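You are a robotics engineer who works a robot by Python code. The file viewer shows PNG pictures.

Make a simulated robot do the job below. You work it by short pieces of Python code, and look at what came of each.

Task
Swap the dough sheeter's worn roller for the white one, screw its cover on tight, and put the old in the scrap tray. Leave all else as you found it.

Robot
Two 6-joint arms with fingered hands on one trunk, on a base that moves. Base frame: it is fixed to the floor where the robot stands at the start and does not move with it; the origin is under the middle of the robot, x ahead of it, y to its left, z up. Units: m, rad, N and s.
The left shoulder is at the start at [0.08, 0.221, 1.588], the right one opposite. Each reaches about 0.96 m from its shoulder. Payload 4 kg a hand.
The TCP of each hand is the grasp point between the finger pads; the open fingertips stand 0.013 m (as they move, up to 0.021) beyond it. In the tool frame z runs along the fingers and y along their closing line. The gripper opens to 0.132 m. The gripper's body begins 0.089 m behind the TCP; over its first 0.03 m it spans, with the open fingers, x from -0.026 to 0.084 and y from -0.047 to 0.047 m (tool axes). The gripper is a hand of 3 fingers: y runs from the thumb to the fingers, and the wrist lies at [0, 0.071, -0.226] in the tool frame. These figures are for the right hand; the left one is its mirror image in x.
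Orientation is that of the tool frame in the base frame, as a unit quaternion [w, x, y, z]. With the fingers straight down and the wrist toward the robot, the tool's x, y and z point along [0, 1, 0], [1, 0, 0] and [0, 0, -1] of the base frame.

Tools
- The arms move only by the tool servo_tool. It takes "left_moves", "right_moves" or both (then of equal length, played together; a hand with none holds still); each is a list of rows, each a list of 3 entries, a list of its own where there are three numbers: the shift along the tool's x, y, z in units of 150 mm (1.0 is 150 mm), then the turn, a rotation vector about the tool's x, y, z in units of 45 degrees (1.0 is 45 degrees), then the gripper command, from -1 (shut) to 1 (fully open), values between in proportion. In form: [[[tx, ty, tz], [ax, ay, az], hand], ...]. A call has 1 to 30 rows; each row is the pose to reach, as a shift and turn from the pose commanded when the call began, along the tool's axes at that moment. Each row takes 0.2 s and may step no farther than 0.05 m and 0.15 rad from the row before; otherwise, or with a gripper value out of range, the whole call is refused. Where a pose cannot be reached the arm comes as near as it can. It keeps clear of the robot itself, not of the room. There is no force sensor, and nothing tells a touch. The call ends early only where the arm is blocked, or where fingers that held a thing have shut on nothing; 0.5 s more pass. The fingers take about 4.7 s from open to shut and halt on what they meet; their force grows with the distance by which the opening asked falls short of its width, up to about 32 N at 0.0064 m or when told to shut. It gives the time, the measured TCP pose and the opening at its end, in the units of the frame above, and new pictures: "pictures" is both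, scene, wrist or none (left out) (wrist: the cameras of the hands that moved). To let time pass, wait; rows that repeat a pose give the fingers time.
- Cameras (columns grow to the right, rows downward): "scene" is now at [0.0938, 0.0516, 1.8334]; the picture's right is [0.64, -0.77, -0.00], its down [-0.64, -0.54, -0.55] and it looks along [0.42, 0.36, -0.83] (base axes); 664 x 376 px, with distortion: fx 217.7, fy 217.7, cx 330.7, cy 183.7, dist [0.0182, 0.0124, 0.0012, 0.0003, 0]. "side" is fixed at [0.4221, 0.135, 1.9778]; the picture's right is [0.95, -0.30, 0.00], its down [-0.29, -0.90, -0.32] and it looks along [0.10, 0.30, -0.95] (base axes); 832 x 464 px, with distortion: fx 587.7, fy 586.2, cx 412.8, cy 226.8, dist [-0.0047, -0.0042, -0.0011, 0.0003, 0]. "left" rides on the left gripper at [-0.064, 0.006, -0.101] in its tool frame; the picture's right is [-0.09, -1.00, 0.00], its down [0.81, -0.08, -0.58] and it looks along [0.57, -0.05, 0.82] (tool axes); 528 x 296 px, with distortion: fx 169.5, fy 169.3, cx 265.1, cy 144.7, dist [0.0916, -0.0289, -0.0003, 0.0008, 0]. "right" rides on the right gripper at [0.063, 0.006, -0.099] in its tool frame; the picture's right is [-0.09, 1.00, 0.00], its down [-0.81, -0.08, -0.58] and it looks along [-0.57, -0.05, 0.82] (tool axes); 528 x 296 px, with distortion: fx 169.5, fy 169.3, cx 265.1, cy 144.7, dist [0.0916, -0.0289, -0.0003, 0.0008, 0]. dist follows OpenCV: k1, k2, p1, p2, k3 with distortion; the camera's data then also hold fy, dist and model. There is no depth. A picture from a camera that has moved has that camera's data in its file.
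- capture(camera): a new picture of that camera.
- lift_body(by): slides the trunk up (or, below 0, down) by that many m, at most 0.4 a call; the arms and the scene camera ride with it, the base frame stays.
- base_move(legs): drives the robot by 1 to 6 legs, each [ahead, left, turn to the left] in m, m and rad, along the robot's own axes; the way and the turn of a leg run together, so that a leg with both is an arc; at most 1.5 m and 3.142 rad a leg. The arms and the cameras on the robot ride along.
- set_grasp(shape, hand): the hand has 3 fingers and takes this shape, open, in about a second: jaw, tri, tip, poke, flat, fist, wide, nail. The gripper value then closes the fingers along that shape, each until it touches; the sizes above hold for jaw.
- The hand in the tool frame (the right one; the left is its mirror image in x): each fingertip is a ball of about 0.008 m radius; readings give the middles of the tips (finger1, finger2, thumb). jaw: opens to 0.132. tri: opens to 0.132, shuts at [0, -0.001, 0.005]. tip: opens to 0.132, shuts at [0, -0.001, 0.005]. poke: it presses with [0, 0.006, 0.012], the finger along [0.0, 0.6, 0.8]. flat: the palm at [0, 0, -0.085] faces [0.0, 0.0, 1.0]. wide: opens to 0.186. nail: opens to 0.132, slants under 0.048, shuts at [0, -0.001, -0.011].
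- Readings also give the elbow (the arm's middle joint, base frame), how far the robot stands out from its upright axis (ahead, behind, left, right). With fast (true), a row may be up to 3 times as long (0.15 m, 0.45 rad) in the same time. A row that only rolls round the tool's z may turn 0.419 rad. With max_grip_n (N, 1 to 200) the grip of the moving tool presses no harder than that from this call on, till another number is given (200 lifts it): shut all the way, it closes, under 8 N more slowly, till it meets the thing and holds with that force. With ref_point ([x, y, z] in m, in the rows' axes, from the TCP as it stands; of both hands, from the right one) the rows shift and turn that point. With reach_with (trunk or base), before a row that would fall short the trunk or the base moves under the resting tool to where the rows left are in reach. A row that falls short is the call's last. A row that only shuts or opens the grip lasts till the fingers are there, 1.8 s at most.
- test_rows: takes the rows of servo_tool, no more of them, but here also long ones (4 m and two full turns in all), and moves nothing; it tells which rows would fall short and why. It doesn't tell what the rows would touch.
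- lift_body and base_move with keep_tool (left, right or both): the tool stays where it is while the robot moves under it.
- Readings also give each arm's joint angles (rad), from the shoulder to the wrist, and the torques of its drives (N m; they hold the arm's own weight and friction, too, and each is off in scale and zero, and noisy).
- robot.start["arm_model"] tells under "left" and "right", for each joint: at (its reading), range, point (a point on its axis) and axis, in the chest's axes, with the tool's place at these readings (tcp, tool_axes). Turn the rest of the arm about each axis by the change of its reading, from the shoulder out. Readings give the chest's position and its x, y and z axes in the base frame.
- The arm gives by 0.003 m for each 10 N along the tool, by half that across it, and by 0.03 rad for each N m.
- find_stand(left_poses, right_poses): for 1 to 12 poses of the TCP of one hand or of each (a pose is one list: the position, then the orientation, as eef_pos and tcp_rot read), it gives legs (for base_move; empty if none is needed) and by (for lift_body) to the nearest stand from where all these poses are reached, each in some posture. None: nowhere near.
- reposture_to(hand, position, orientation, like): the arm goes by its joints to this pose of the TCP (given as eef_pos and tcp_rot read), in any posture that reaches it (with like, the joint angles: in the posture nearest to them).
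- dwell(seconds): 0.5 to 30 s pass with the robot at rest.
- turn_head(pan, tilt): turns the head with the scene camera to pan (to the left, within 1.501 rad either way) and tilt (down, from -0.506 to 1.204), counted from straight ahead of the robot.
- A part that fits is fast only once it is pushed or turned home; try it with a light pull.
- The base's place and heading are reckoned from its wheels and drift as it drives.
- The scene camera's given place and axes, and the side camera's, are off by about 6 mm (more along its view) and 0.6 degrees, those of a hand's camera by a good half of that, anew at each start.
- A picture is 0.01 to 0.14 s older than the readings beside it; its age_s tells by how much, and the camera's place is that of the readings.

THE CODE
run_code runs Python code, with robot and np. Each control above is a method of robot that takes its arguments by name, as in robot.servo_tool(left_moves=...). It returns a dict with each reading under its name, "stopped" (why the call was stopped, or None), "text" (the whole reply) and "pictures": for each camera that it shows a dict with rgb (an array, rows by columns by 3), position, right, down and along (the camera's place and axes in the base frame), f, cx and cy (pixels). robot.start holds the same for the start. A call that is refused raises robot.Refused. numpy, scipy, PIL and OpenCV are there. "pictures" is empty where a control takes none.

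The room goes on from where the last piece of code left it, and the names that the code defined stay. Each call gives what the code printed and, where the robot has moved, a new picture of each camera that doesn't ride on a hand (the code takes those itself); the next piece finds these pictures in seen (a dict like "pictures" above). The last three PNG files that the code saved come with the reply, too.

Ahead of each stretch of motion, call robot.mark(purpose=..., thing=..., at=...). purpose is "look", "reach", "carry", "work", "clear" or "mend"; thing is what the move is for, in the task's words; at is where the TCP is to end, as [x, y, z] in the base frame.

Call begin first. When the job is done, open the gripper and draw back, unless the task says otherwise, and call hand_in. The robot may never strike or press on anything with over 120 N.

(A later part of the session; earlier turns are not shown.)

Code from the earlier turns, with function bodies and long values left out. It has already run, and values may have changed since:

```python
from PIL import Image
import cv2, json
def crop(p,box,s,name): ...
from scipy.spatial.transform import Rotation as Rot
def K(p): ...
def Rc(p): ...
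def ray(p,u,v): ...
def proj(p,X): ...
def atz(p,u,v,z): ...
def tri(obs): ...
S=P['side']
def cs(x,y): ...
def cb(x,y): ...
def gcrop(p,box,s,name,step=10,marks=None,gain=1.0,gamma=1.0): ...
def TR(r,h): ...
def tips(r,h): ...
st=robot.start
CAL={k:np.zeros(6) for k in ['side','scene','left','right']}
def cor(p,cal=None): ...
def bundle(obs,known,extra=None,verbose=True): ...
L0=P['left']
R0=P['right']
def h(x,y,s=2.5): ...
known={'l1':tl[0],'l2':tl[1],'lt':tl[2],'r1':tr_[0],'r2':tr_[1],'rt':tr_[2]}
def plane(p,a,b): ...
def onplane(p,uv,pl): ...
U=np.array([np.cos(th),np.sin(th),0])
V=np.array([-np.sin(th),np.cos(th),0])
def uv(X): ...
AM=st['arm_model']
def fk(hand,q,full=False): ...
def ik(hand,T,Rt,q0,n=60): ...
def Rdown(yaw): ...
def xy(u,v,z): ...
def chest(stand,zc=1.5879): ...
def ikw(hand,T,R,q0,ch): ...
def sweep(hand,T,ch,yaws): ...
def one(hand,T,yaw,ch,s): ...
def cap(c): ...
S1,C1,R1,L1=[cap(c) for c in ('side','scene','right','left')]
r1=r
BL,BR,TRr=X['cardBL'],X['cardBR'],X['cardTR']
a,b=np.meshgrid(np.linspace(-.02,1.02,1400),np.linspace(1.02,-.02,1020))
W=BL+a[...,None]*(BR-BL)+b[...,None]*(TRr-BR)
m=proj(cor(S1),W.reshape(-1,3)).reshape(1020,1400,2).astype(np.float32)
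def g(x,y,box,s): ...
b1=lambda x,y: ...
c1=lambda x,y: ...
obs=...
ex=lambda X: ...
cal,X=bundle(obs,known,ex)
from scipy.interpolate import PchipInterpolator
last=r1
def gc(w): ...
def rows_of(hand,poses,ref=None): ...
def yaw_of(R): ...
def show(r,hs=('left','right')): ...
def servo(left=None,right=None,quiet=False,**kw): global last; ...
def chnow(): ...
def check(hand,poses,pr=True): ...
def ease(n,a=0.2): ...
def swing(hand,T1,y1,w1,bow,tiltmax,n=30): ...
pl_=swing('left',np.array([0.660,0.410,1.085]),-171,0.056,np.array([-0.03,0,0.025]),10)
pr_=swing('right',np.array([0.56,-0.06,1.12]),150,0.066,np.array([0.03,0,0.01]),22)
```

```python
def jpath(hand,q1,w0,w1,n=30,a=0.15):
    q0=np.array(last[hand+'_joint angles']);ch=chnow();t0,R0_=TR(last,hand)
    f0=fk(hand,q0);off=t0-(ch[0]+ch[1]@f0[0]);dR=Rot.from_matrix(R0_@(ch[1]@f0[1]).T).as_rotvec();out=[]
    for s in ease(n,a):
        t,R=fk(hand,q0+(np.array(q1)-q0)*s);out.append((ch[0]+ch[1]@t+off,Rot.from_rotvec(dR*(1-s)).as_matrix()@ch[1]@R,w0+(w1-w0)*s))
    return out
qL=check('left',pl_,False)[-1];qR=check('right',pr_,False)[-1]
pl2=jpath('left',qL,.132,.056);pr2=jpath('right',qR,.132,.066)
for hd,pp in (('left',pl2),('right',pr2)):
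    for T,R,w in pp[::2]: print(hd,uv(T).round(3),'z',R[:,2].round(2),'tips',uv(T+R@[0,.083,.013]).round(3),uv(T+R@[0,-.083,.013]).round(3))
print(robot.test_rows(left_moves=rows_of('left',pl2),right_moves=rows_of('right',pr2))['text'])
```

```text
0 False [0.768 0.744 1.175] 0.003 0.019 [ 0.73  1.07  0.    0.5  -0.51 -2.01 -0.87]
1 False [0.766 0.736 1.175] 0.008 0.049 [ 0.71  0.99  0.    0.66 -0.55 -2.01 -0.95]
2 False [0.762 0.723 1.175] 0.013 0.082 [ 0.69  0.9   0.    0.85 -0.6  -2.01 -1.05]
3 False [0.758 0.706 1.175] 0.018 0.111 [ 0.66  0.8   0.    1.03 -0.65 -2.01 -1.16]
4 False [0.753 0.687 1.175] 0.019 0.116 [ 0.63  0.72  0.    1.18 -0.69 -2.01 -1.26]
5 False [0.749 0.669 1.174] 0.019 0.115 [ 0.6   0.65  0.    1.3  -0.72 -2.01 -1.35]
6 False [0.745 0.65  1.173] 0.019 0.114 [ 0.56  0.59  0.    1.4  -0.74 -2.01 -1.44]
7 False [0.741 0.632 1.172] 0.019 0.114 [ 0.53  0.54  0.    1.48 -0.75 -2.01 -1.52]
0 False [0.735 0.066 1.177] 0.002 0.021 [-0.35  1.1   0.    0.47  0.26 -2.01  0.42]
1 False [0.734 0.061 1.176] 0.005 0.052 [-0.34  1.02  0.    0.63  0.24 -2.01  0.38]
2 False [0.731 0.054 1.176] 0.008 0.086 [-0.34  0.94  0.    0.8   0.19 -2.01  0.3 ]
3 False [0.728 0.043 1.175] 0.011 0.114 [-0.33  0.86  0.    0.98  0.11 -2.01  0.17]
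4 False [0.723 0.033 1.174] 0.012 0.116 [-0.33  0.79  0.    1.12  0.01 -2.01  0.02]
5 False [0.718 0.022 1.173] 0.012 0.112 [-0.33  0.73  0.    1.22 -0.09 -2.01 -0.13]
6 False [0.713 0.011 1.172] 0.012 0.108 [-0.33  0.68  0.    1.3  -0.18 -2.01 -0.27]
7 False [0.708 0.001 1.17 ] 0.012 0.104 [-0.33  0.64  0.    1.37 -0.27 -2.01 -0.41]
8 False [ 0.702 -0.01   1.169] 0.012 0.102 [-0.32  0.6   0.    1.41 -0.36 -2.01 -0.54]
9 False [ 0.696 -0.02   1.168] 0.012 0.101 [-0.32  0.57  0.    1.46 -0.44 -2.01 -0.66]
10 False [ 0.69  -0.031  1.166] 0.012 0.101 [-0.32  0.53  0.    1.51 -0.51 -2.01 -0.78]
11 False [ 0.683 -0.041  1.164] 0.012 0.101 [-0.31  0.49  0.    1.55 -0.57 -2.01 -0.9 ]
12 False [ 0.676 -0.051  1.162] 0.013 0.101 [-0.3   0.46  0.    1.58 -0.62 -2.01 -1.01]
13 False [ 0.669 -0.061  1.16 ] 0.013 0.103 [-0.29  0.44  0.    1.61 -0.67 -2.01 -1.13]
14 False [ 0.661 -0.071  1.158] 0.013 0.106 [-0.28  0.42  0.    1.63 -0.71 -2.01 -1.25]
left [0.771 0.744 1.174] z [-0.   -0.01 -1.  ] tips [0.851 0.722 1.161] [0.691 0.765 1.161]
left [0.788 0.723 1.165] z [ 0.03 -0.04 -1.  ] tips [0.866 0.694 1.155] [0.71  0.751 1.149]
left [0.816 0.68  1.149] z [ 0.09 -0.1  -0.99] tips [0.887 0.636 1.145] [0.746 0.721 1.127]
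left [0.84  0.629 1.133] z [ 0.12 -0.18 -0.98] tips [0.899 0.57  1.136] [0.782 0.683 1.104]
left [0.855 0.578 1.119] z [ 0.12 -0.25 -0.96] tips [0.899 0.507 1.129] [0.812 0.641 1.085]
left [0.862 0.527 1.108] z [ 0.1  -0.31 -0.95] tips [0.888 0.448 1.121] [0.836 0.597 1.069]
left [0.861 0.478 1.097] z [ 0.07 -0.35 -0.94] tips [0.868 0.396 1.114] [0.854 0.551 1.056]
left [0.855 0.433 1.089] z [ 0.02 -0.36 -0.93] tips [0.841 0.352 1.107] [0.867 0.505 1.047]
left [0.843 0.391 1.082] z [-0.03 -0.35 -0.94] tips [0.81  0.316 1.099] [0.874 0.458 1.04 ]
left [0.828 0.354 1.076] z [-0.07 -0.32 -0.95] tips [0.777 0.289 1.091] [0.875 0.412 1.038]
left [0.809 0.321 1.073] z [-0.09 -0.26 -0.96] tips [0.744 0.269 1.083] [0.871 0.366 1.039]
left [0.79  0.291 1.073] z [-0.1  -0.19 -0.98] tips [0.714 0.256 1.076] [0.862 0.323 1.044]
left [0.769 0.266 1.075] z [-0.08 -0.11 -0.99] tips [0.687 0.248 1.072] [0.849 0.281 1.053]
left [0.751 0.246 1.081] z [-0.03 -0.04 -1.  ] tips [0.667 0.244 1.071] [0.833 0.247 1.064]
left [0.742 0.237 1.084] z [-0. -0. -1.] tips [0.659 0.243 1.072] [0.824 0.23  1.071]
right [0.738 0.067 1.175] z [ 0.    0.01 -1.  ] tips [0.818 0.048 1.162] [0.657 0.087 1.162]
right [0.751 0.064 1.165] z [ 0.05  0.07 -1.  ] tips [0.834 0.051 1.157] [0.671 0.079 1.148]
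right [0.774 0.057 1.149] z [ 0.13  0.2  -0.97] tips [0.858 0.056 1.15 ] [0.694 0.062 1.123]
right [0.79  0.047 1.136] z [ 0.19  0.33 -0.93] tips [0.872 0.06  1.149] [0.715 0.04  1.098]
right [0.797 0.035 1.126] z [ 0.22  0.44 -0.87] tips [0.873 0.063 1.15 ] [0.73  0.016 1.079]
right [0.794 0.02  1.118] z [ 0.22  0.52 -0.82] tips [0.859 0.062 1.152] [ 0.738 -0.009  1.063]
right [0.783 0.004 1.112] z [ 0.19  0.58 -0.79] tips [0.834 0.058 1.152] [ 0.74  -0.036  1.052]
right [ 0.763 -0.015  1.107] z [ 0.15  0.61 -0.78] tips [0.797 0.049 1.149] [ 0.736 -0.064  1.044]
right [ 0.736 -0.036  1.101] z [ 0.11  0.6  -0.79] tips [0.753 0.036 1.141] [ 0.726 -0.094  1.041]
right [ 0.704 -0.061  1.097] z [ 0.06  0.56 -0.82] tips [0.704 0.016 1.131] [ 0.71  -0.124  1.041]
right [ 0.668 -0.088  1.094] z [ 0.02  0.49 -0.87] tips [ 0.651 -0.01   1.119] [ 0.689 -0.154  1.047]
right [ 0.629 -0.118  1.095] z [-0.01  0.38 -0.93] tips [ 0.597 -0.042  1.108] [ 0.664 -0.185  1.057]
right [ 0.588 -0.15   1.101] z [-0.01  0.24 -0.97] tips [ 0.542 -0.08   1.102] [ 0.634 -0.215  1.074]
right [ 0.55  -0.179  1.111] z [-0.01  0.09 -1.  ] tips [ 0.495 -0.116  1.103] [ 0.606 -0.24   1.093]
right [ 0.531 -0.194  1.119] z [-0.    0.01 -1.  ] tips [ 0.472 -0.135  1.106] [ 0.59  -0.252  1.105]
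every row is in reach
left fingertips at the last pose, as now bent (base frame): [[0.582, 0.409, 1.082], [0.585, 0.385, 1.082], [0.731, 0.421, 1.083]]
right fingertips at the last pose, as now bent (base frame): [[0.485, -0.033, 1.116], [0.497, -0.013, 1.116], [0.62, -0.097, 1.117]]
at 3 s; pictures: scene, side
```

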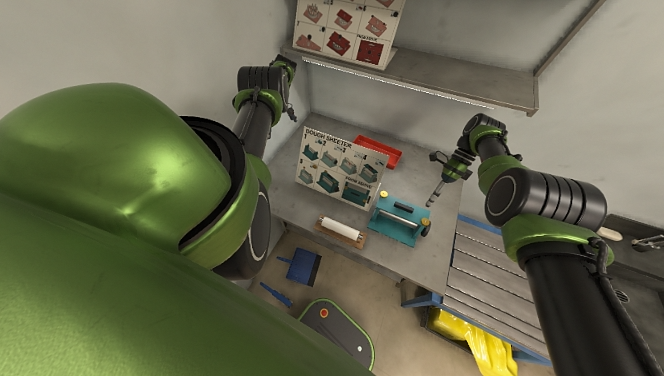

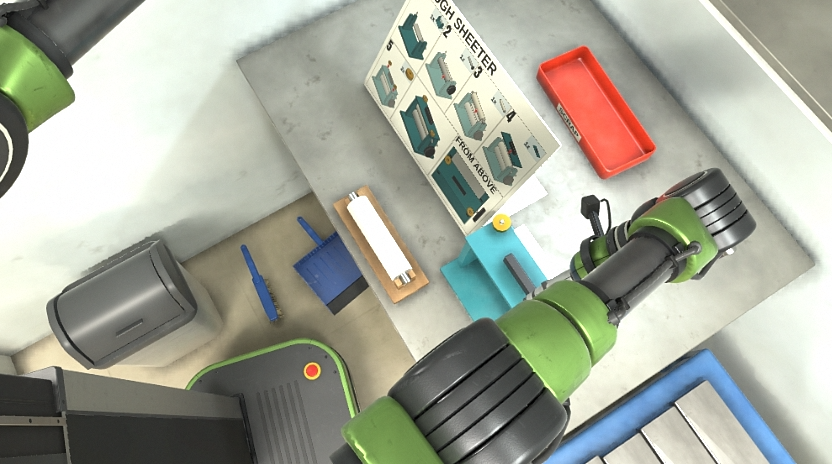

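```python
def jpath(hand,ss,qs,w0,w1,n=30,a=0.15):
    q0=np.array(last[hand+'_joint angles']);ch=chnow();t0,R0_=TR(last,hand)
    f0=fk(hand,q0);off=t0-(ch[0]+ch[1]@f0[0]);dR=Rot.from_matrix(R0_@(ch[1]@f0[1]).T).as_rotvec();out=[]
    sp=PchipInterpolator([0]+ss,[q0]+qs)
    for s in ease(n,a):
        t,R=fk(hand,sp(s));out.append((ch[0]+ch[1]@t+off,Rot.from_rotvec(dR*(1-s)).as_matrix()@ch[1]@R,w0+(w1-w0)*min(1,s*1.8)))
    return out
def d_card(p):
    p=np.atleast_2d(p);q=np.stack([p@U,p@V,p[:,2]],1);a=np.array([0.705,0.27,0.865]);e=np.array([0.863-.705,0,1.125-.865]);L=np.linalg.norm(e);e/=L
    s=np.clip((q-a)@e,0,L);t=np.clip(q[:,1]-a[1],0,0.42);return np.linalg.norm(q-(a+s[:,None]*e+t[:,None]*[0,1,0]),axis=1)
def handpts(hand,T,R,w):
    sx=1 if hand=='right' else -1;y=w/2+0.018
    return T+np.array([[x,s*yy,z] for x in(-.024,.024) for s in(-1,1) for yy,z in((y,.013),(max(y,.05),-.04),(.047,-.09))]+[[sx*.084,yy,-.089] for yy in(-.015,.025)])@R.T
pl2=jpath('left',[.25,.55,1],[np.array([.63,.74,0,1.18,-.66,-1.96,-1.2]),np.array([.33,.30,0,1.84,-.72,-1.8,-1.9]),qL],.132,.056)
pr2=jpath('right',[.3,.6,1],[np.array([-.27,.68,0,1.22,-.08,-1.96,-.35]),np.array([-.12,.33,0,1.72,-.5,-1.85,-1.5]),qR],.132,.066)
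for hd,pp in (('left',pl2),('right',pr2)):
    Rp=TR(last,hd)[1]
    for T,R,w in pp:
        hp=handpts(hd,T,R,w);print(hd,uv(T).round(3),'card %.3f minz %.3f'%(d_card(hp).min(),hp[:,2].min()),'%.3f'%Rot.from_matrix(Rp.T@R).magnitude());Rp=R
print(robot.test_rows(left_moves=rows_of('left',pl2),right_moves=rows_of('right',pr2))['text'])
```

```text
left [0.771 0.748 1.175] card 0.043 minz 1.162 0.009
left [0.778 0.752 1.175] card 0.043 minz 1.161 0.028
left [0.787 0.756 1.176] card 0.044 minz 1.159 0.047
left [0.798 0.759 1.178] card 0.047 minz 1.158 0.065
left [0.805 0.757 1.182] card 0.050 minz 1.159 0.079
left [0.808 0.749 1.186] card 0.052 minz 1.162 0.079
left [0.805 0.736 1.189] card 0.055 minz 1.163 0.078
left [0.8   0.719 1.19 ] card 0.058 minz 1.164 0.079
left [0.791 0.699 1.187] card 0.062 minz 1.161 0.084
left [0.781 0.675 1.183] card 0.062 minz 1.158 0.099
left [0.77  0.648 1.179] card 0.065 minz 1.154 0.113
left [0.757 0.62  1.176] card 0.073 minz 1.152 0.123
left [0.744 0.593 1.173] card 0.086 minz 1.151 0.130
left [0.732 0.567 1.172] card 0.100 minz 1.151 0.134
left [0.723 0.544 1.171] card 0.112 minz 1.152 0.134
left [0.719 0.525 1.17 ] card 0.119 minz 1.152 0.132
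left [0.72  0.507 1.169] card 0.115 minz 1.150 0.130
left [0.722 0.489 1.167] card 0.108 minz 1.149 0.134
left [0.725 0.469 1.165] card 0.100 minz 1.148 0.139
left [0.728 0.448 1.163] card 0.092 minz 1.146 0.143
left [0.732 0.426 1.159] card 0.084 minz 1.143 0.146
left [0.736 0.402 1.154] card 0.075 minz 1.138 0.149
left [0.74  0.377 1.148] card 0.067 minz 1.132 0.151
left [0.743 0.35  1.139] card 0.059 minz 1.124 0.152
left [0.745 0.321 1.128] card 0.052 minz 1.113 0.151
left [0.746 0.292 1.116] card 0.046 minz 1.101 0.145
left [0.745 0.267 1.103] card 0.045 minz 1.090 0.114
left [0.743 0.25  1.094] card 0.040 minz 1.080 0.080
left [0.741 0.239 1.087] card 0.039 minz 1.074 0.047
left [0.74  0.236 1.085] card 0.039 minz 1.072 0.015
right [0.739 0.067 1.175] card 0.205 minz 1.162 0.014
right [0.749 0.066 1.172] card 0.203 minz 1.155 0.043
right [0.764 0.064 1.168] card 0.201 minz 1.145 0.071
right [0.781 0.059 1.164] card 0.201 minz 1.135 0.099
right [0.796 0.053 1.162] card 0.205 minz 1.126 0.122
right [0.805 0.045 1.163] card 0.209 minz 1.121 0.121
right [0.807 0.036 1.165] card 0.214 minz 1.119 0.116
right [0.804 0.027 1.167] card 0.219 minz 1.119 0.111
right [0.797 0.017 1.168] card 0.224 minz 1.119 0.105
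right [0.786 0.006 1.167] card 0.231 minz 1.117 0.101
right [ 0.773 -0.007  1.164] card 0.241 minz 1.114 0.108
right [ 0.757 -0.023  1.161] card 0.256 minz 1.112 0.120
right [ 0.739 -0.041  1.158] card 0.276 minz 1.111 0.128
right [ 0.719 -0.06   1.154] card 0.299 minz 1.110 0.132
right [ 0.697 -0.078  1.15 ] card 0.323 minz 1.110 0.133
right [ 0.675 -0.094  1.145] card 0.347 minz 1.110 0.130
right [ 0.654 -0.105  1.141] card 0.368 minz 1.108 0.124
right [ 0.634 -0.113  1.136] card 0.380 minz 1.106 0.118
right [ 0.616 -0.12   1.132] card 0.391 minz 1.104 0.116
right [ 0.598 -0.129  1.13 ] card 0.404 minz 1.103 0.115
right [ 0.582 -0.138  1.127] card 0.418 minz 1.103 0.115
right [ 0.567 -0.147  1.126] card 0.433 minz 1.104 0.115
right [ 0.554 -0.157  1.125] card 0.449 minz 1.105 0.114
right [ 0.544 -0.167  1.124] card 0.464 minz 1.105 0.114
right [ 0.535 -0.176  1.123] card 0.478 minz 1.106 0.113
right [ 0.53  -0.184  1.122] card 0.490 minz 1.107 0.109
right [ 0.528 -0.19   1.121] card 0.498 minz 1.107 0.086
right [ 0.528 -0.193  1.121] card 0.503 minz 1.107 0.061
right [ 0.528 -0.195  1.12 ] card 0.506 minz 1.107 0.037
right [ 0.528 -0.196  1.12 ] card 0.507 minz 1.107 0.012
every row is in reach
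left fingertips at the last pose, as now bent (base frame): [[0.582, 0.409, 1.082], [0.585, 0.385, 1.082], [0.731, 0.421, 1.083]]
right fingertips at the last pose, as now bent (base frame): [[0.485, -0.033, 1.116], [0.497, -0.013, 1.116], [0.62, -0.097, 1.117]]
at 3 s; pictures: scene, side
```

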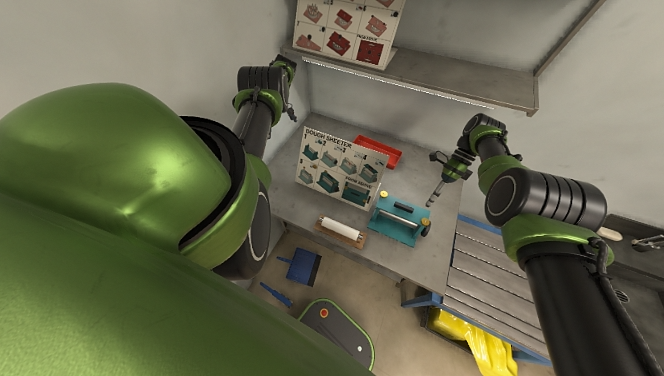

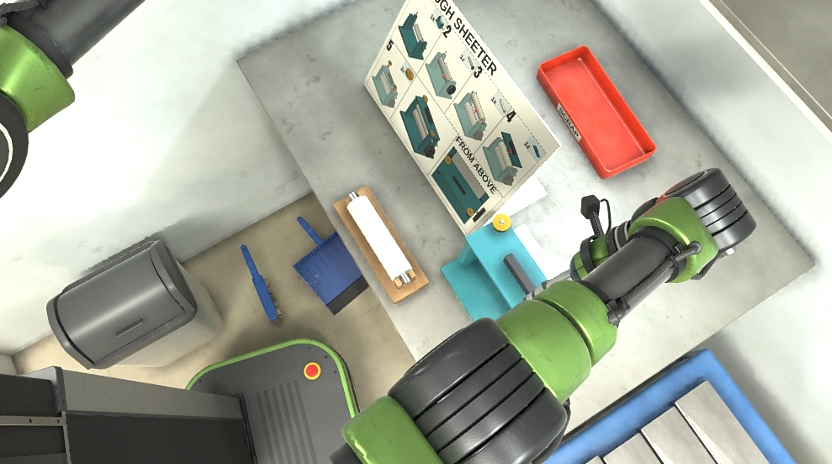

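```python
pl2=jpath('left',[.24,.53,1],[np.array([.62,.74,0,1.18,-.66,-1.96,-1.2]),np.array([.33,.30,0,1.84,-.72,-1.8,-1.9]),qL],.132,.056,a=.12)
pr2=jpath('right',[.3,.6,1],[np.array([-.27,.68,0,1.22,-.08,-1.96,-.35]),np.array([-.12,.33,0,1.72,-.5,-1.85,-1.5]),qR],.132,.066,a=.12)
rl,rr=rows_of('left',pl2),rows_of('right',pr2)
t=robot.test_rows(left_moves=rl,right_moves=rr)['text'];print(t[:200])
if t.startswith('every'):
    robot.mark(purpose='reach',thing='far nut of the cover',at=[0.660,0.410,1.085])
    r2=servo(rl,rr)
    S2,C2,R2,L2=[cap(c) for c in ('side','scene','right','left')]
    gcrop(L2,(0,0,528,296),2.5,'a.png',step=20,marks=proj(cor(L2),np.vstack([X['nutA'],X['nutB'],tips(r2,'left')])))
    gcrop(R2,(0,0,528,296),2.5,'b.png',step=20,marks=proj(cor(R2),np.vstack([X['nutA'],X['nutB'],tips(r2,'left'),tips(r2,'right')])))
```

```text
every row is in reach
left fingertips at the last pose, as now bent (base frame): [[0.582, 0.409, 1.082], [0.585, 0.385, 1.082], [0.731, 0.421, 1.083]]
right fingertips at the last pose, as now bent (
t 10.3 stopped None chest z 1.5871
left [0.6577 0.4095 1.0858] uv [0.7381 0.2356] yaw -170.9 z [-0.0015  0.0013] w 0.0562 
   q [-0.11, 0.283, 0.0, 1.62, -0.183, -1.225, -2.873] tq [-1.3, 20.21, -0.59, 6.47, -0.21, 0.22, 0.23] 
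   tips [[-0.0123, 0.0345, 0.0052], [0.012, 0.0356, 0.005], [-0.0001, -0.0378, 0.0041]]
right [ 0.5547 -0.0608  1.1215] uv [ 0.5228 -0.195 ] yaw 150.0 z [0.0017 0.001 ] w 0.0655 
   q [0.087, 0.068, 0.0, 2.005, -0.278, -1.424, -2.758] tq [1.52, 8.88, 0.42, 5.55, -0.01, 0.21, 0.13] 
   tips [[0.0118, 0.0411, 0.0048], [-0.0117, 0.0404, 0.0049], [-0.0001, -0.0414, 0.0039]]
at 10 s; pictures: scene, side, a.png, b.png
```

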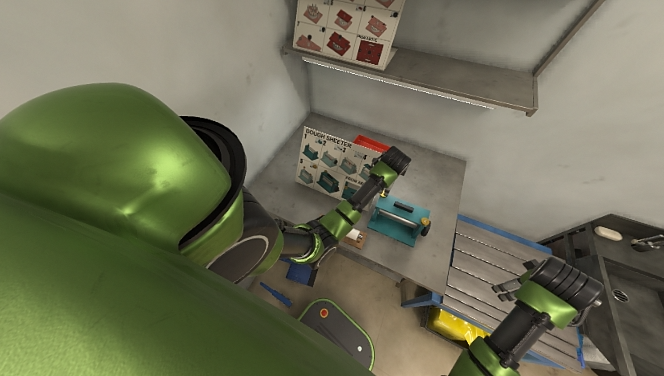

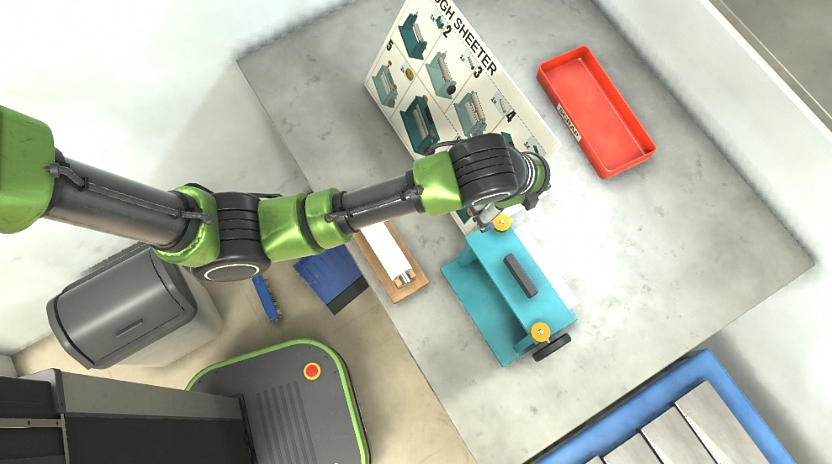

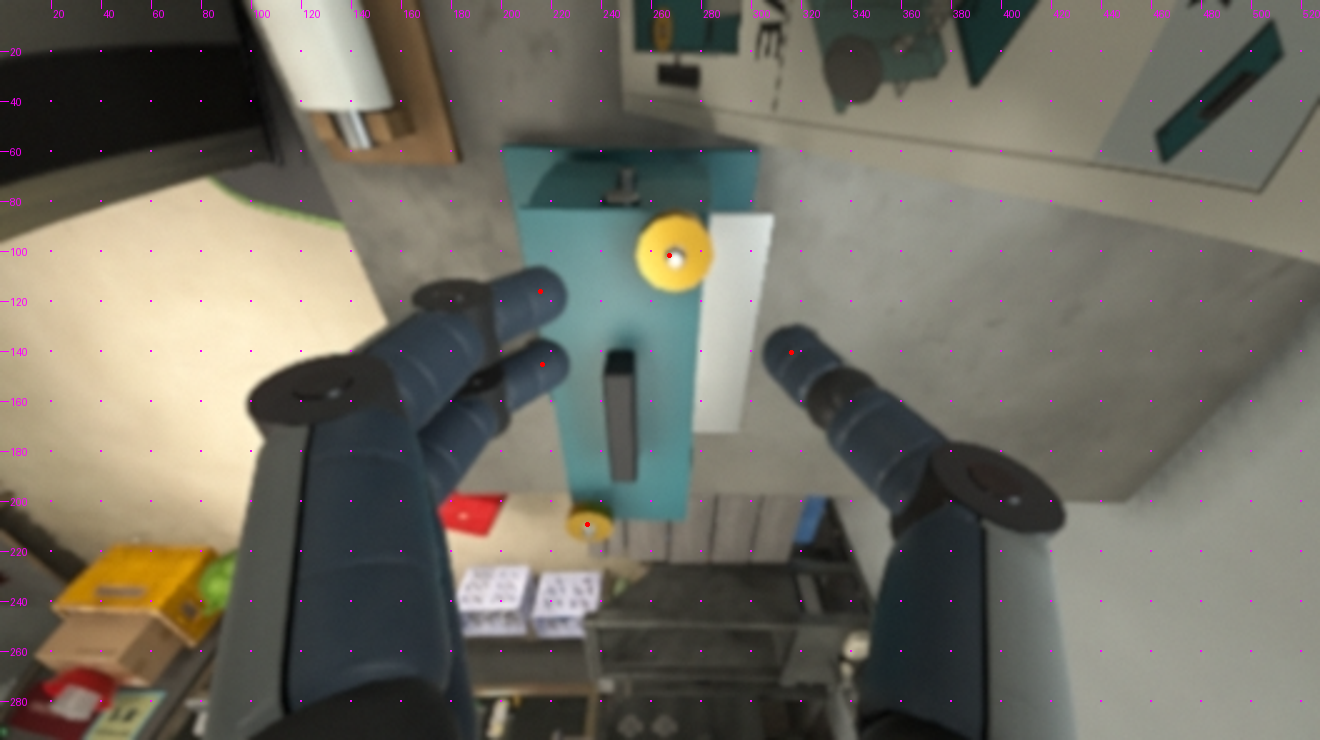

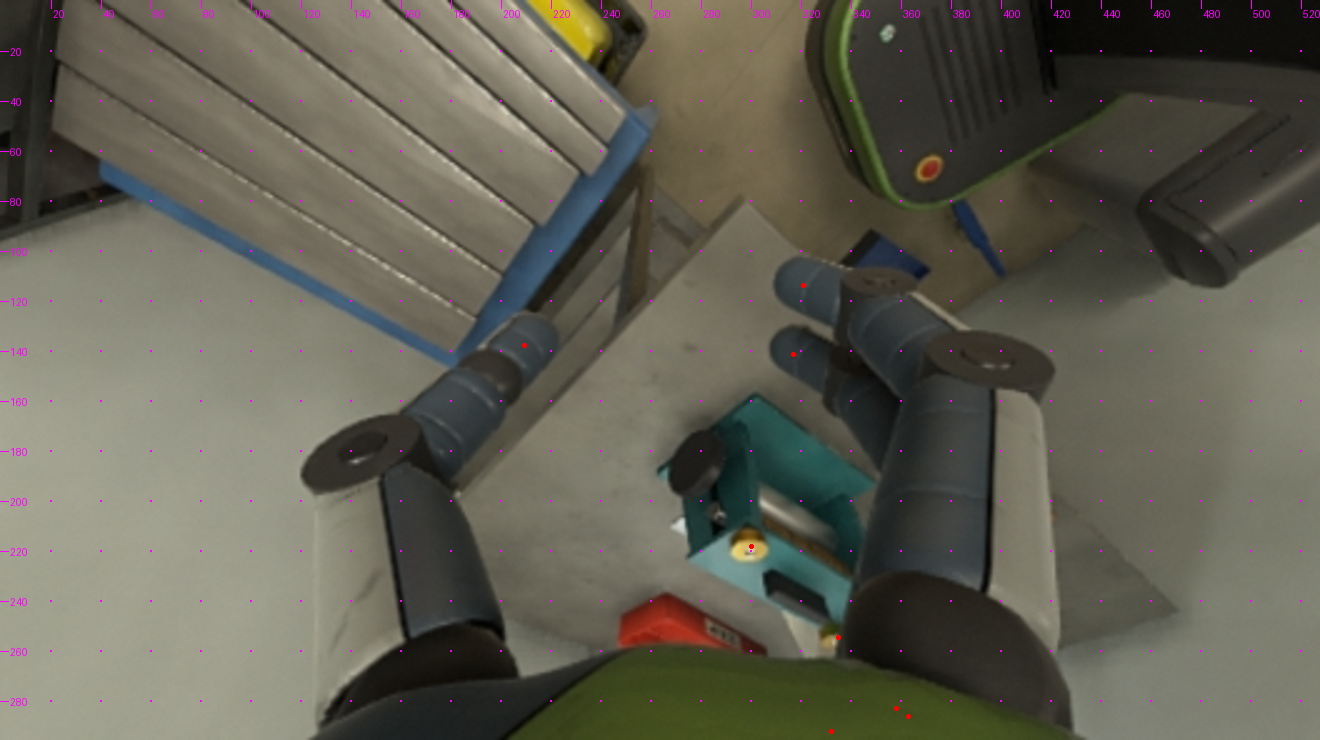

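```python
gcrop(L2,(190,40,320,130),10,'a.png',gain=1.2)
gcrop(L2,(195,125,325,235),10,'b.png',gain=1.4)
gcrop(R2,(255,150,365,265),10,'c.png',gain=1.4)
```

```text
at 10 s; pictures: a.png, b.png, c.png
```

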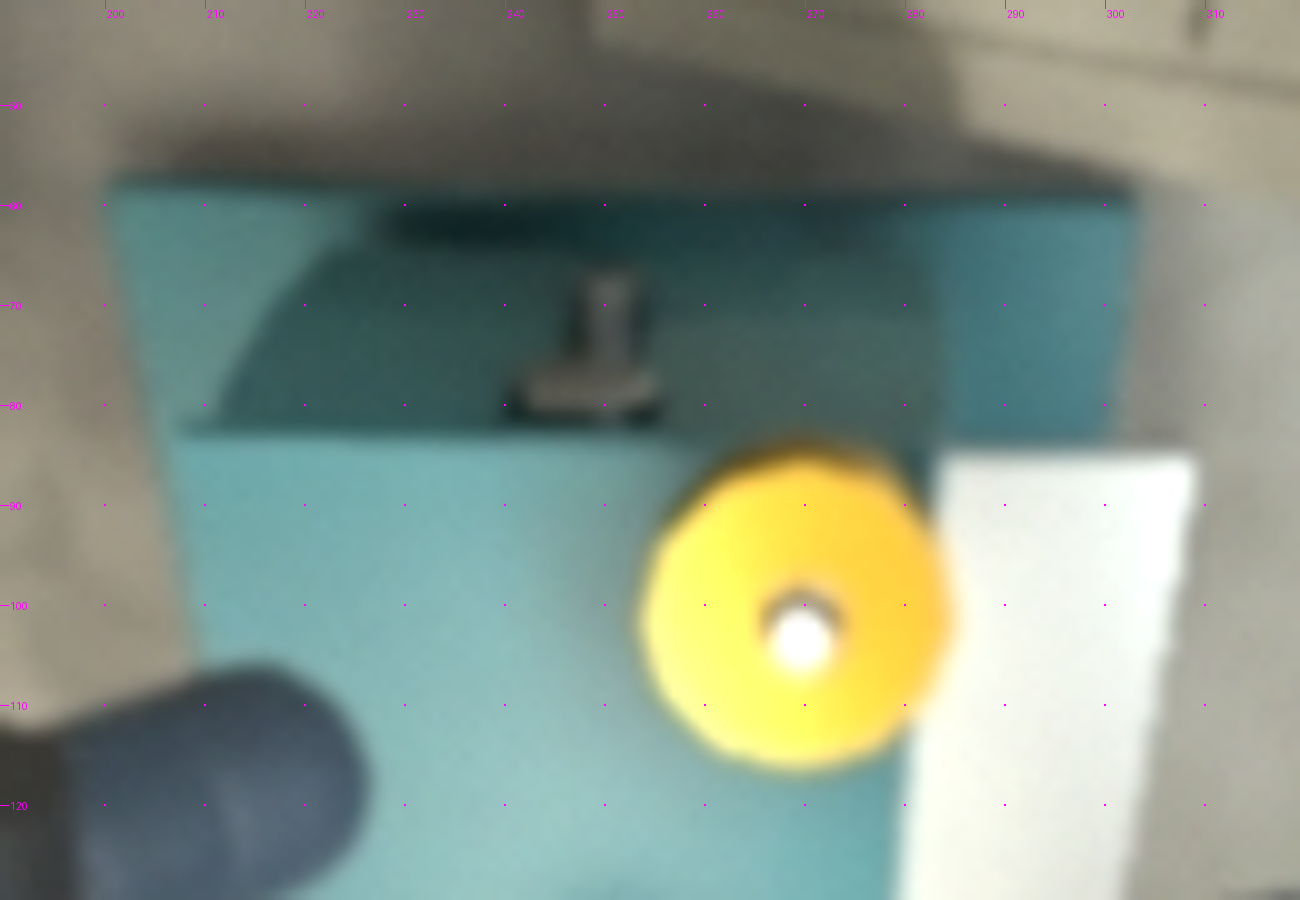

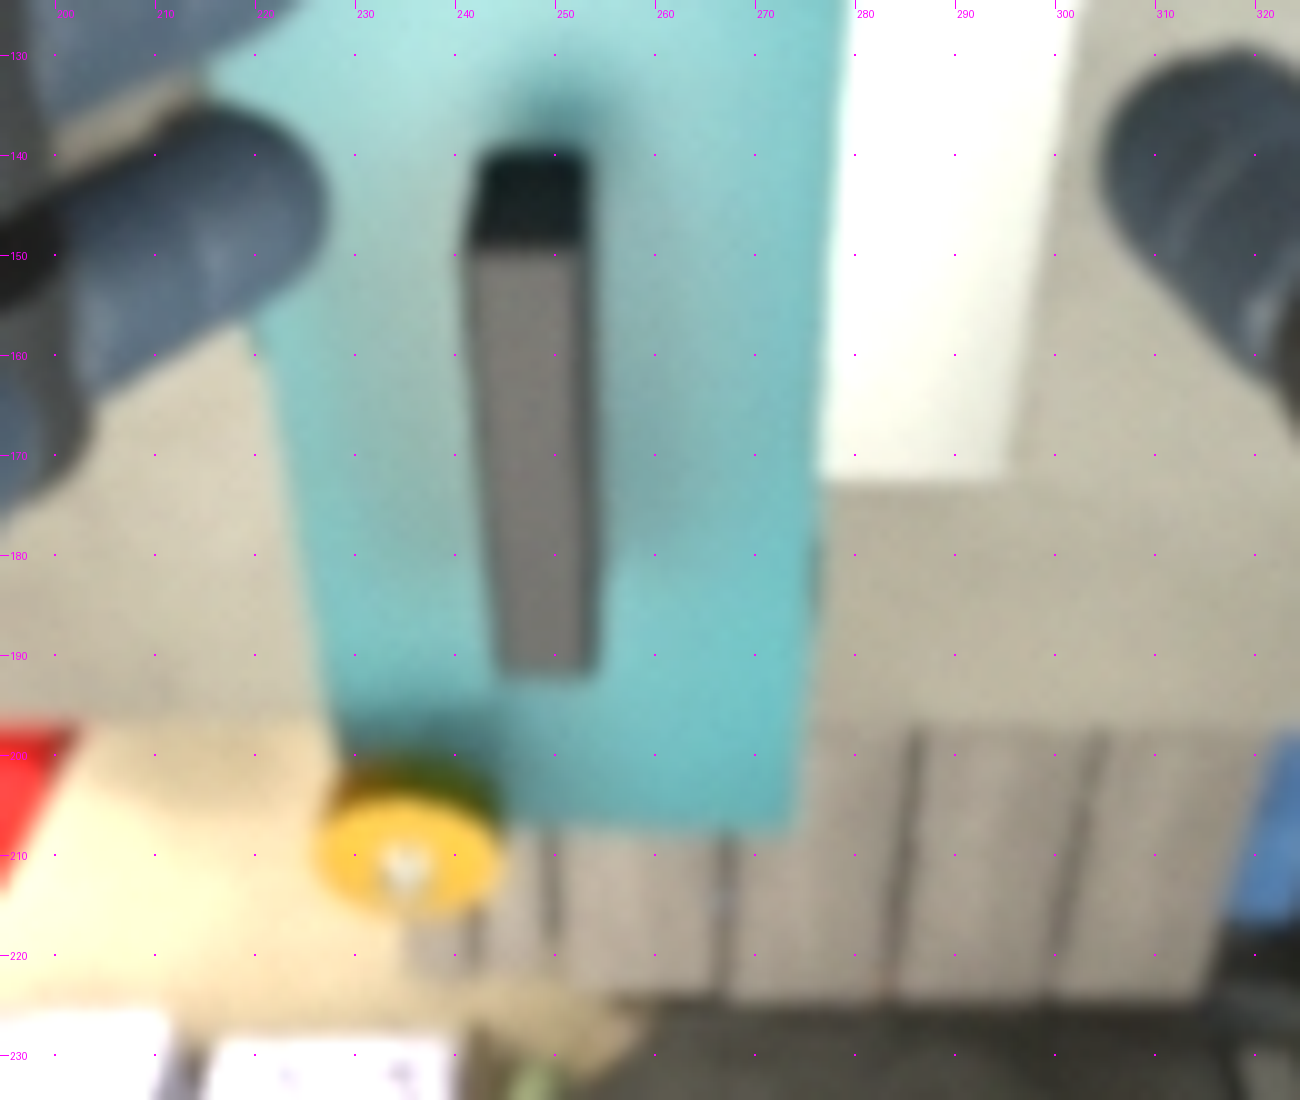

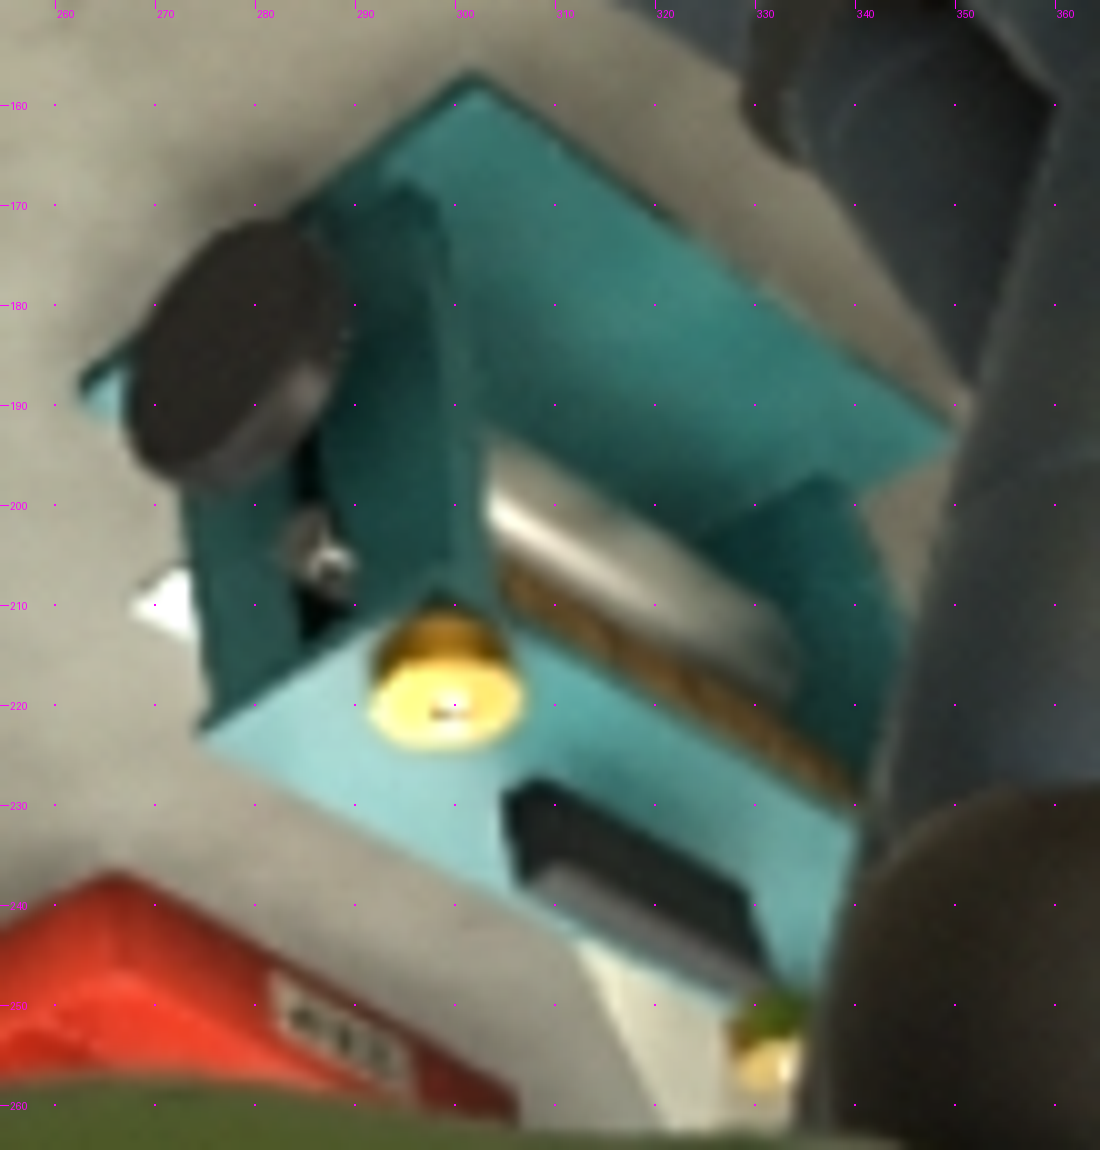

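```python
tl=tips(r2,'left');tr_=tips(r2,'right')
known.update({'l1b':tl[0],'l2b':tl[1],'ltb':tl[2],'r1b':tr_[0],'r2b':tr_[1],'rtb':tr_[2]})
obs=[o for o in obs if not(o[0] in('l1','lt','r1','rt') and o[1]['cam'] in('left','right'))]
obs+=[('l1b',L2,(215,117.7),1),('l2b',L2,(216.8,145.5),1),('ltb',L2,(316,141.5),1),('r1b',R2,(321,114),1.5),('r2b',R2,(318,140.5),1.5),('rtb',R2,(210.5,136),1.5),
('nutA',L2,(269.4,101.3),.4),('nutB',L2,(235.3,210.4),.4),('covNL',L2,(206.5,83.2)),('covFR',L2,(273.8,207.7)),('baseNL',L2,(200,58)),('baseFL',L2,(303.7,60)),('cardBR',L2,(249,43.5),1.5),('board2',L2,h(461,163)),('board1',L2,h(333,161)),('tabFR',L2,h(1128,502),1),
('nutB',R2,(299.2,219.8),.5),('nutA',R2,(332.8,255.8),1),('covFR',R2,(274,223.5)),('baseNR',R2,(302,158.3)),('baseFR',R2,(262.3,189.5)),('baseFR',R1,c1(868,379)),('tabNR',R2,h(748,203),1),
('hR',L2,(249.4,192.3)),('hR',R1,c1(432,327)),('hR',R2,(308.5,237)),('hL',L2,(247.4,149.4)),('hL',S,cs(848,383),1),('hL',C1,b1(719,539),1),('hL',R2,(330,248.3),1)]
obs=[o for o in obs if o[0]!='baseFL']
cal,X=bundle(obs,known,ex); CAL.update(cal)
for k,v in X.items():
    if k not in known: print(k,v,uv(v))
Lc=cor(L2);z=X['nutA'][2]
print('nutA from L',atz(Lc,269.4,101.3,z),'dia',np.linalg.norm(atz(Lc,253.6,101.3,z)-atz(Lc,285.2,101.3,z)),'hole',np.linalg.norm(atz(Lc,265.5,101.3,z)-atz(Lc,274,101.3,z)),'nutB from L',atz(Lc,235.3,210.4,z))
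for t in (.010,.012,.014,.016): print(t,proj(Lc,X['nutB']+V*.016-[0,0,t]),proj(cor(R2),X['nutB']+np.array([-.35,-.93,0])*.016-[0,0,t]))
```

```text
res g1 scene [ 0.787  -2.2777]
res covFR side [-2.2879  0.3868]
side [-0.     -0.006  -0.0036 -0.0021 -0.0003  0.0047]
scene [0.0042 0.0108 0.0023 0.0045 0.0011 0.0035]
left [-0.0079 -0.0017 -0.004   0.0004 -0.0041  0.0019]
right [-0.0022  0.0028  0.0005 -0.      0.0023 -0.0084]
baseFR [0.7671 0.2267 0.8706] [0.7992 0.0316 0.8706]
baseNL [0.5503 0.3975 0.8691] [0.631  0.2504 0.8691]
baseNR [0.6036 0.1865 0.8691] [0.6309 0.0327 0.8691]
board1 [0.4459 0.3585 0.8684] [0.5202 0.2382 0.8684]
board2 [0.5234 0.3788 0.8677] [0.6003 0.2388 0.8677]
board3 [0.3861 0.5889 0.8688] [0.5188 0.4762 0.8688]
board4 [0.4626 0.6087 0.8685] [0.5978 0.4767 0.8685]
cardBL [0.5198 0.8426 0.863 ] [0.7107 0.6894 0.863 ]
cardBR [0.6216 0.4399 0.8687] [0.7105 0.274  0.8687]
cardTR [0.7711 0.4751 1.122 ] [0.864  0.2714 1.122 ]
covFR [0.7236 0.2166 1.0002] [0.7546 0.0325 1.0002]
covNL [0.595  0.4073 1.0002] [0.6767 0.2489 1.0002]
g1 [0.6132 0.7504 0.9909] [0.7785 0.577  0.9909]
g2 [0.6388 0.6572 0.9846] [0.7805 0.4804 0.9846]
hL [0.6506 0.3496 1.0218] [0.7164 0.1794 1.0218]
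hR [0.6686 0.274  1.0222] [0.7154 0.1016 1.0222]
nutA [0.6616 0.4107 1.0142] [0.7421 0.2359 1.0142]
nutB [0.6566 0.2141 1.0144] [0.689  0.0465 1.0144]
rollEndL [0.4281 0.5842 0.9051] [0.5583 0.4614 0.9051]
rollEndR [0.4775 0.3846 0.9077] [0.5573 0.2557 0.9077]
tabFR [1.2549 0.1901 0.8593] [ 1.2632 -0.1235  0.8593]
tabNR [0.5142 0.0043 0.8595] [ 0.4995 -0.1219  0.8595]
trayFL [0.9945 0.7645 0.9074] [1.1517 0.4971 0.9074]
trayFR [1.0339 0.4979 0.9101] [1.1245 0.2291 0.9101]
trayNRb [0.9311 0.4814 0.8595] [1.0208 0.2382 0.8595]
nutA from L [0.6616 0.4108 1.0142] dia 0.032585109396748545 hole 0.008769640991866421 nutB from L [0.6567 0.2135 1.0142]
0.01 [[235.306  198.9572]] [[297.4175 211.1543]]
0.012 [[235.4877 197.9369]] [[297.2654 210.3186]]
0.014 [[235.6671 196.9289]] [[297.1148 209.4907]]
0.016 [[235.8443 195.9332]] [[296.9658 208.6707]]
at 10 s; pictures: none, as the robot has not moved
```

```python
def line(hand,T1,R1_,w1,n=None,w0=None,speed=0.035,start=None):
    t0,R0_=start if start is not None else TR(last,hand); w0=last[hand+'_grip_width'] if w0 is None else w0
    rv=Rot.from_matrix(R0_.T@R1_).as_rotvec()
    if n is None: n=int(max(2,np.ceil(1.25*np.linalg.norm(T1-t0)/speed),np.ceil(1.25*np.linalg.norm(rv)/0.14)))
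    return [(t0+(T1-t0)*s,R0_@Rot.from_rotvec(rv*s).as_matrix(),w0+(w1-w0)*s) for s in ease(n)]
OFF=np.array([0,0.001,0])
def nutT(c,z,yaw): return np.array([c[0],c[1],z])-Rdown(yaw)@OFF
NA=X['nutA'].copy();NB=X['nutB'].copy()
robot.mark(purpose='reach',thing='far nut of the cover',at=[float(NA[0]),float(NA[1]),1.016])
r3=servo(rows_of('left',line('left',nutT(NA,1.028,-171),Rdown(-171),0.046,n=4)),pictures='wrist')
L3=r3['pictures']['left']
def circ(c,r,n=24): return np.array(c)+r*np.array([[np.cos(a),np.sin(a),0] for a in np.linspace(0,2*np.pi,n,endpoint=False)])
gcrop(L3,(170,70,350,190),7,'a.png',marks=proj(cor(L3),np.vstack([NA,circ(NA,.016),tips(r3,'left'),X['covNL']])),gain=1.3)
gcrop(L3,(190,160,330,270),8,'b.png',marks=proj(cor(L3),np.vstack([NB,circ(NB,.016,12),X['covFR'],X['hL'],X['hR']])),gain=1.3)
```

```text
t 11.7 stopped None chest z 1.5871
left [0.6614 0.4106 1.0293] uv [0.7419 0.2358] yaw -170.9 z [-0.0015  0.0013] w 0.0465 
   q [-0.106, 0.272, 0.0, 1.468, -0.194, -1.066, -2.843] tq [-1.06, 18.99, -0.96, 7.63, -0.25, 0.32, 0.25] 
   tips [[-0.0125, 0.0316, 0.0048], [0.0123, 0.0311, 0.0048], [0.0003, -0.0315, 0.0038]]
at 12 s; pictures: scene, side, a.png, b.png
```

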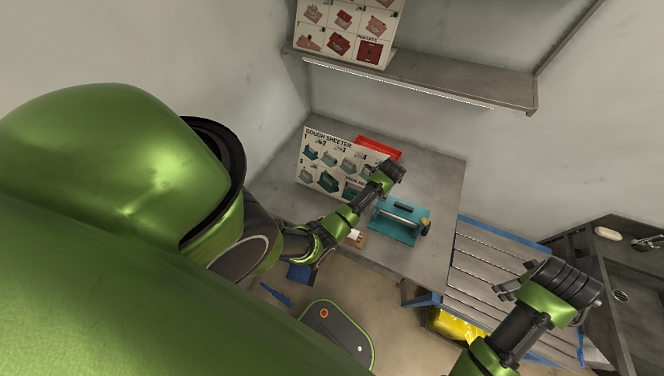

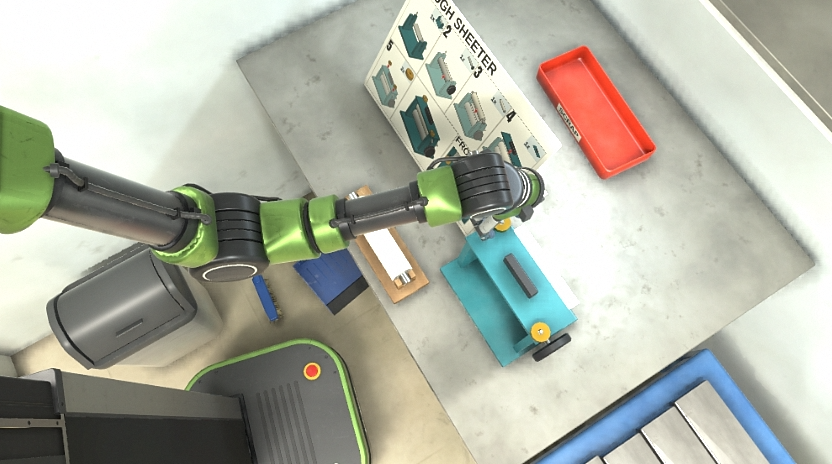

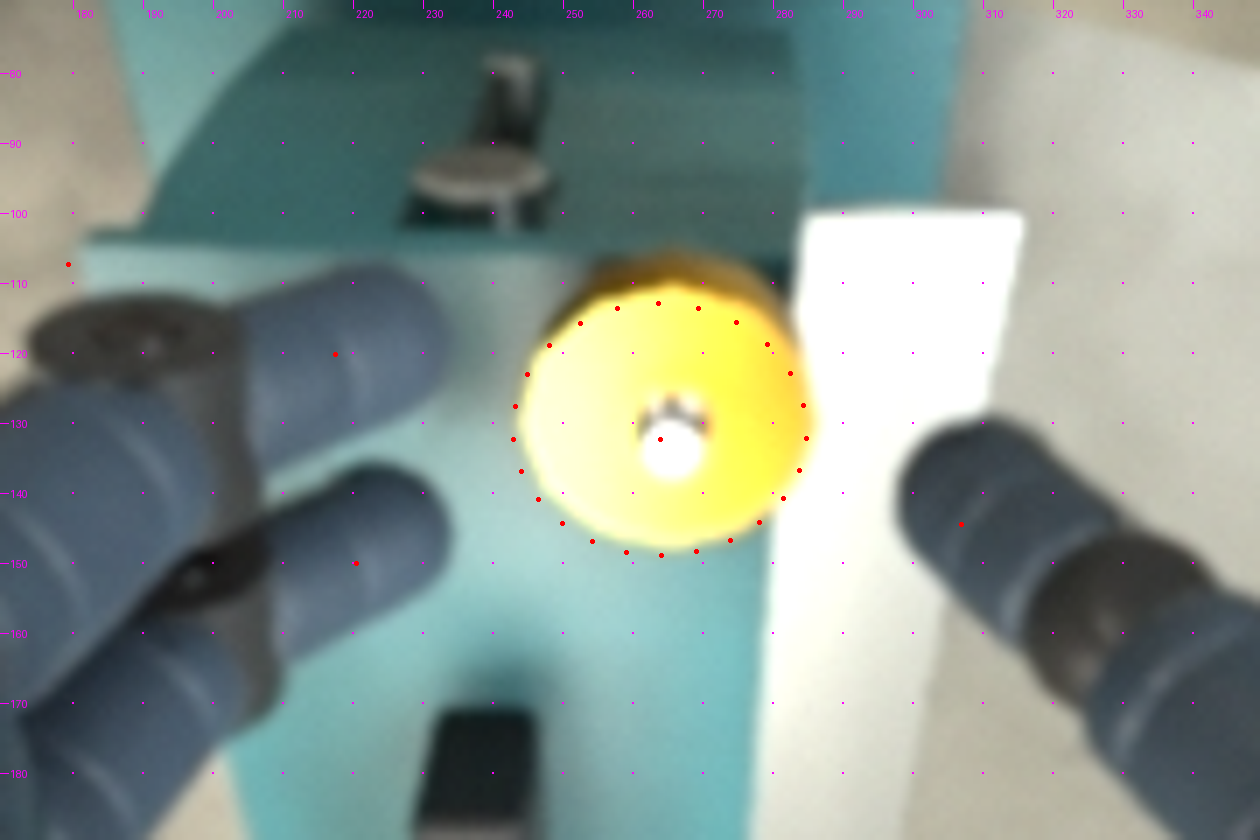

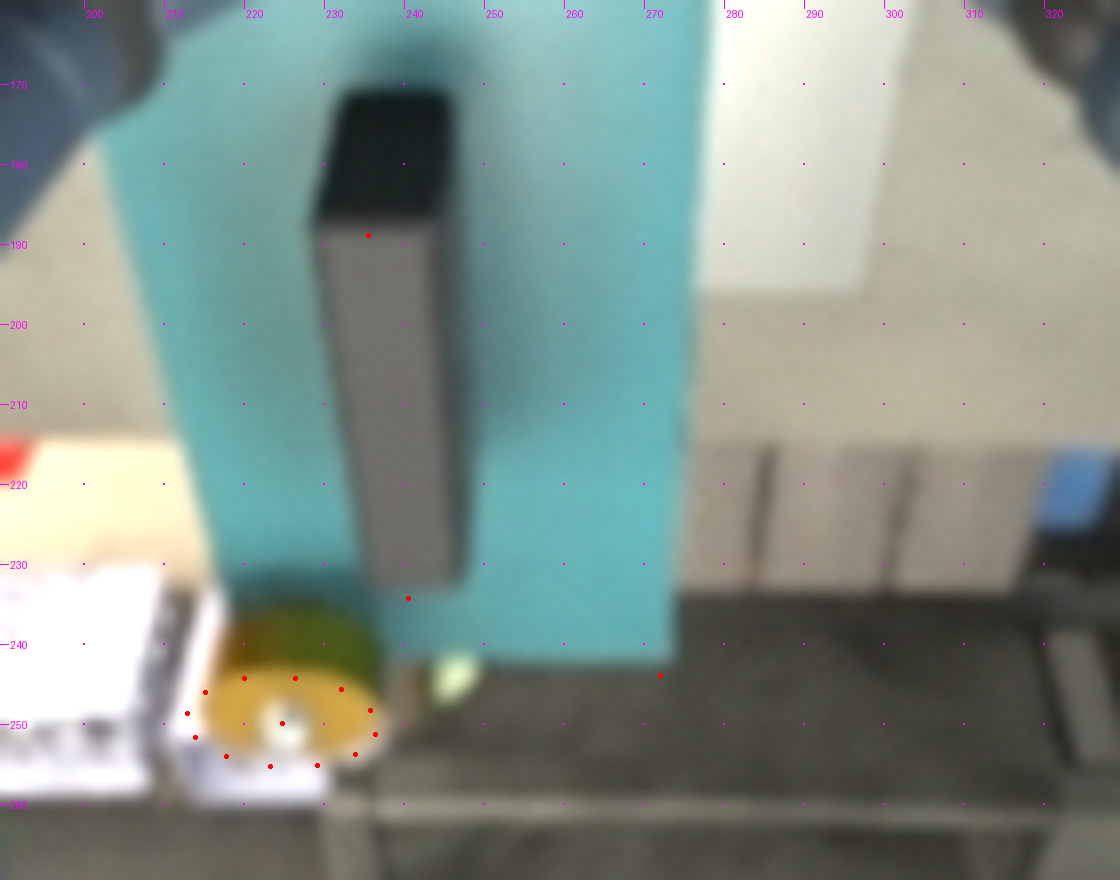

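```python
for r_,p in((st,L0),(r2,L2),(r3,L3)):
    t,R=TR(r_,'left');print(R.T@(p['position']-t),(R.T@Rc(p)).T.ravel(),p['age_s']); print(proj(cor(p),tips(r_,'left')).ravel(),proj(p,tips(r_,'left')).ravel())
rc=robot.capture(camera='left');print(rc['text']);L3b=rc['pictures']['left'];L3b['cam']='left'
print(L3b['position'],L3['position'])
gcrop(L3b,(170,70,350,190),7,'a.png',marks=proj(cor(L3b),np.vstack([NA,circ(NA,.016),tips(r3,'left'),X['covNL']])),gain=1.0)
```

```text
[-0.0641  0.0073 -0.0999] [-0.0918 -0.9957 -0.0014  0.8156 -0.0744 -0.5739  0.5714 -0.0539  0.8189] 0.046
[151.2278 112.7456 161.6427 143.9005 372.4325 147.4857] [153.5061 108.6496 163.4991 139.9103 370.8768 142.6354]
[-0.0637  0.0065 -0.1016] [-0.0921 -0.9957 -0.0023  0.814  -0.0738 -0.576   0.5735 -0.0549  0.8175] 0.031
[215.2163 116.5059 216.231  146.0748 317.5972 141.1548] [216.2887 112.366  217.2127 142.0942 316.9932 136.6793]
[-0.0654  0.0051 -0.1003] [-0.0932 -0.9957 -0.0005  0.8149 -0.076  -0.5745  0.5721 -0.0539  0.8185] 0.049
[217.3785 120.178  220.3736 149.9545 306.8952 144.3763] [218.4175 115.9511 221.297  145.9121 306.489  139.8879]
taken
[0.6462 0.4742 1.1297] [0.6462 0.4742 1.1297]
at 12 s; pictures: a.png
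```

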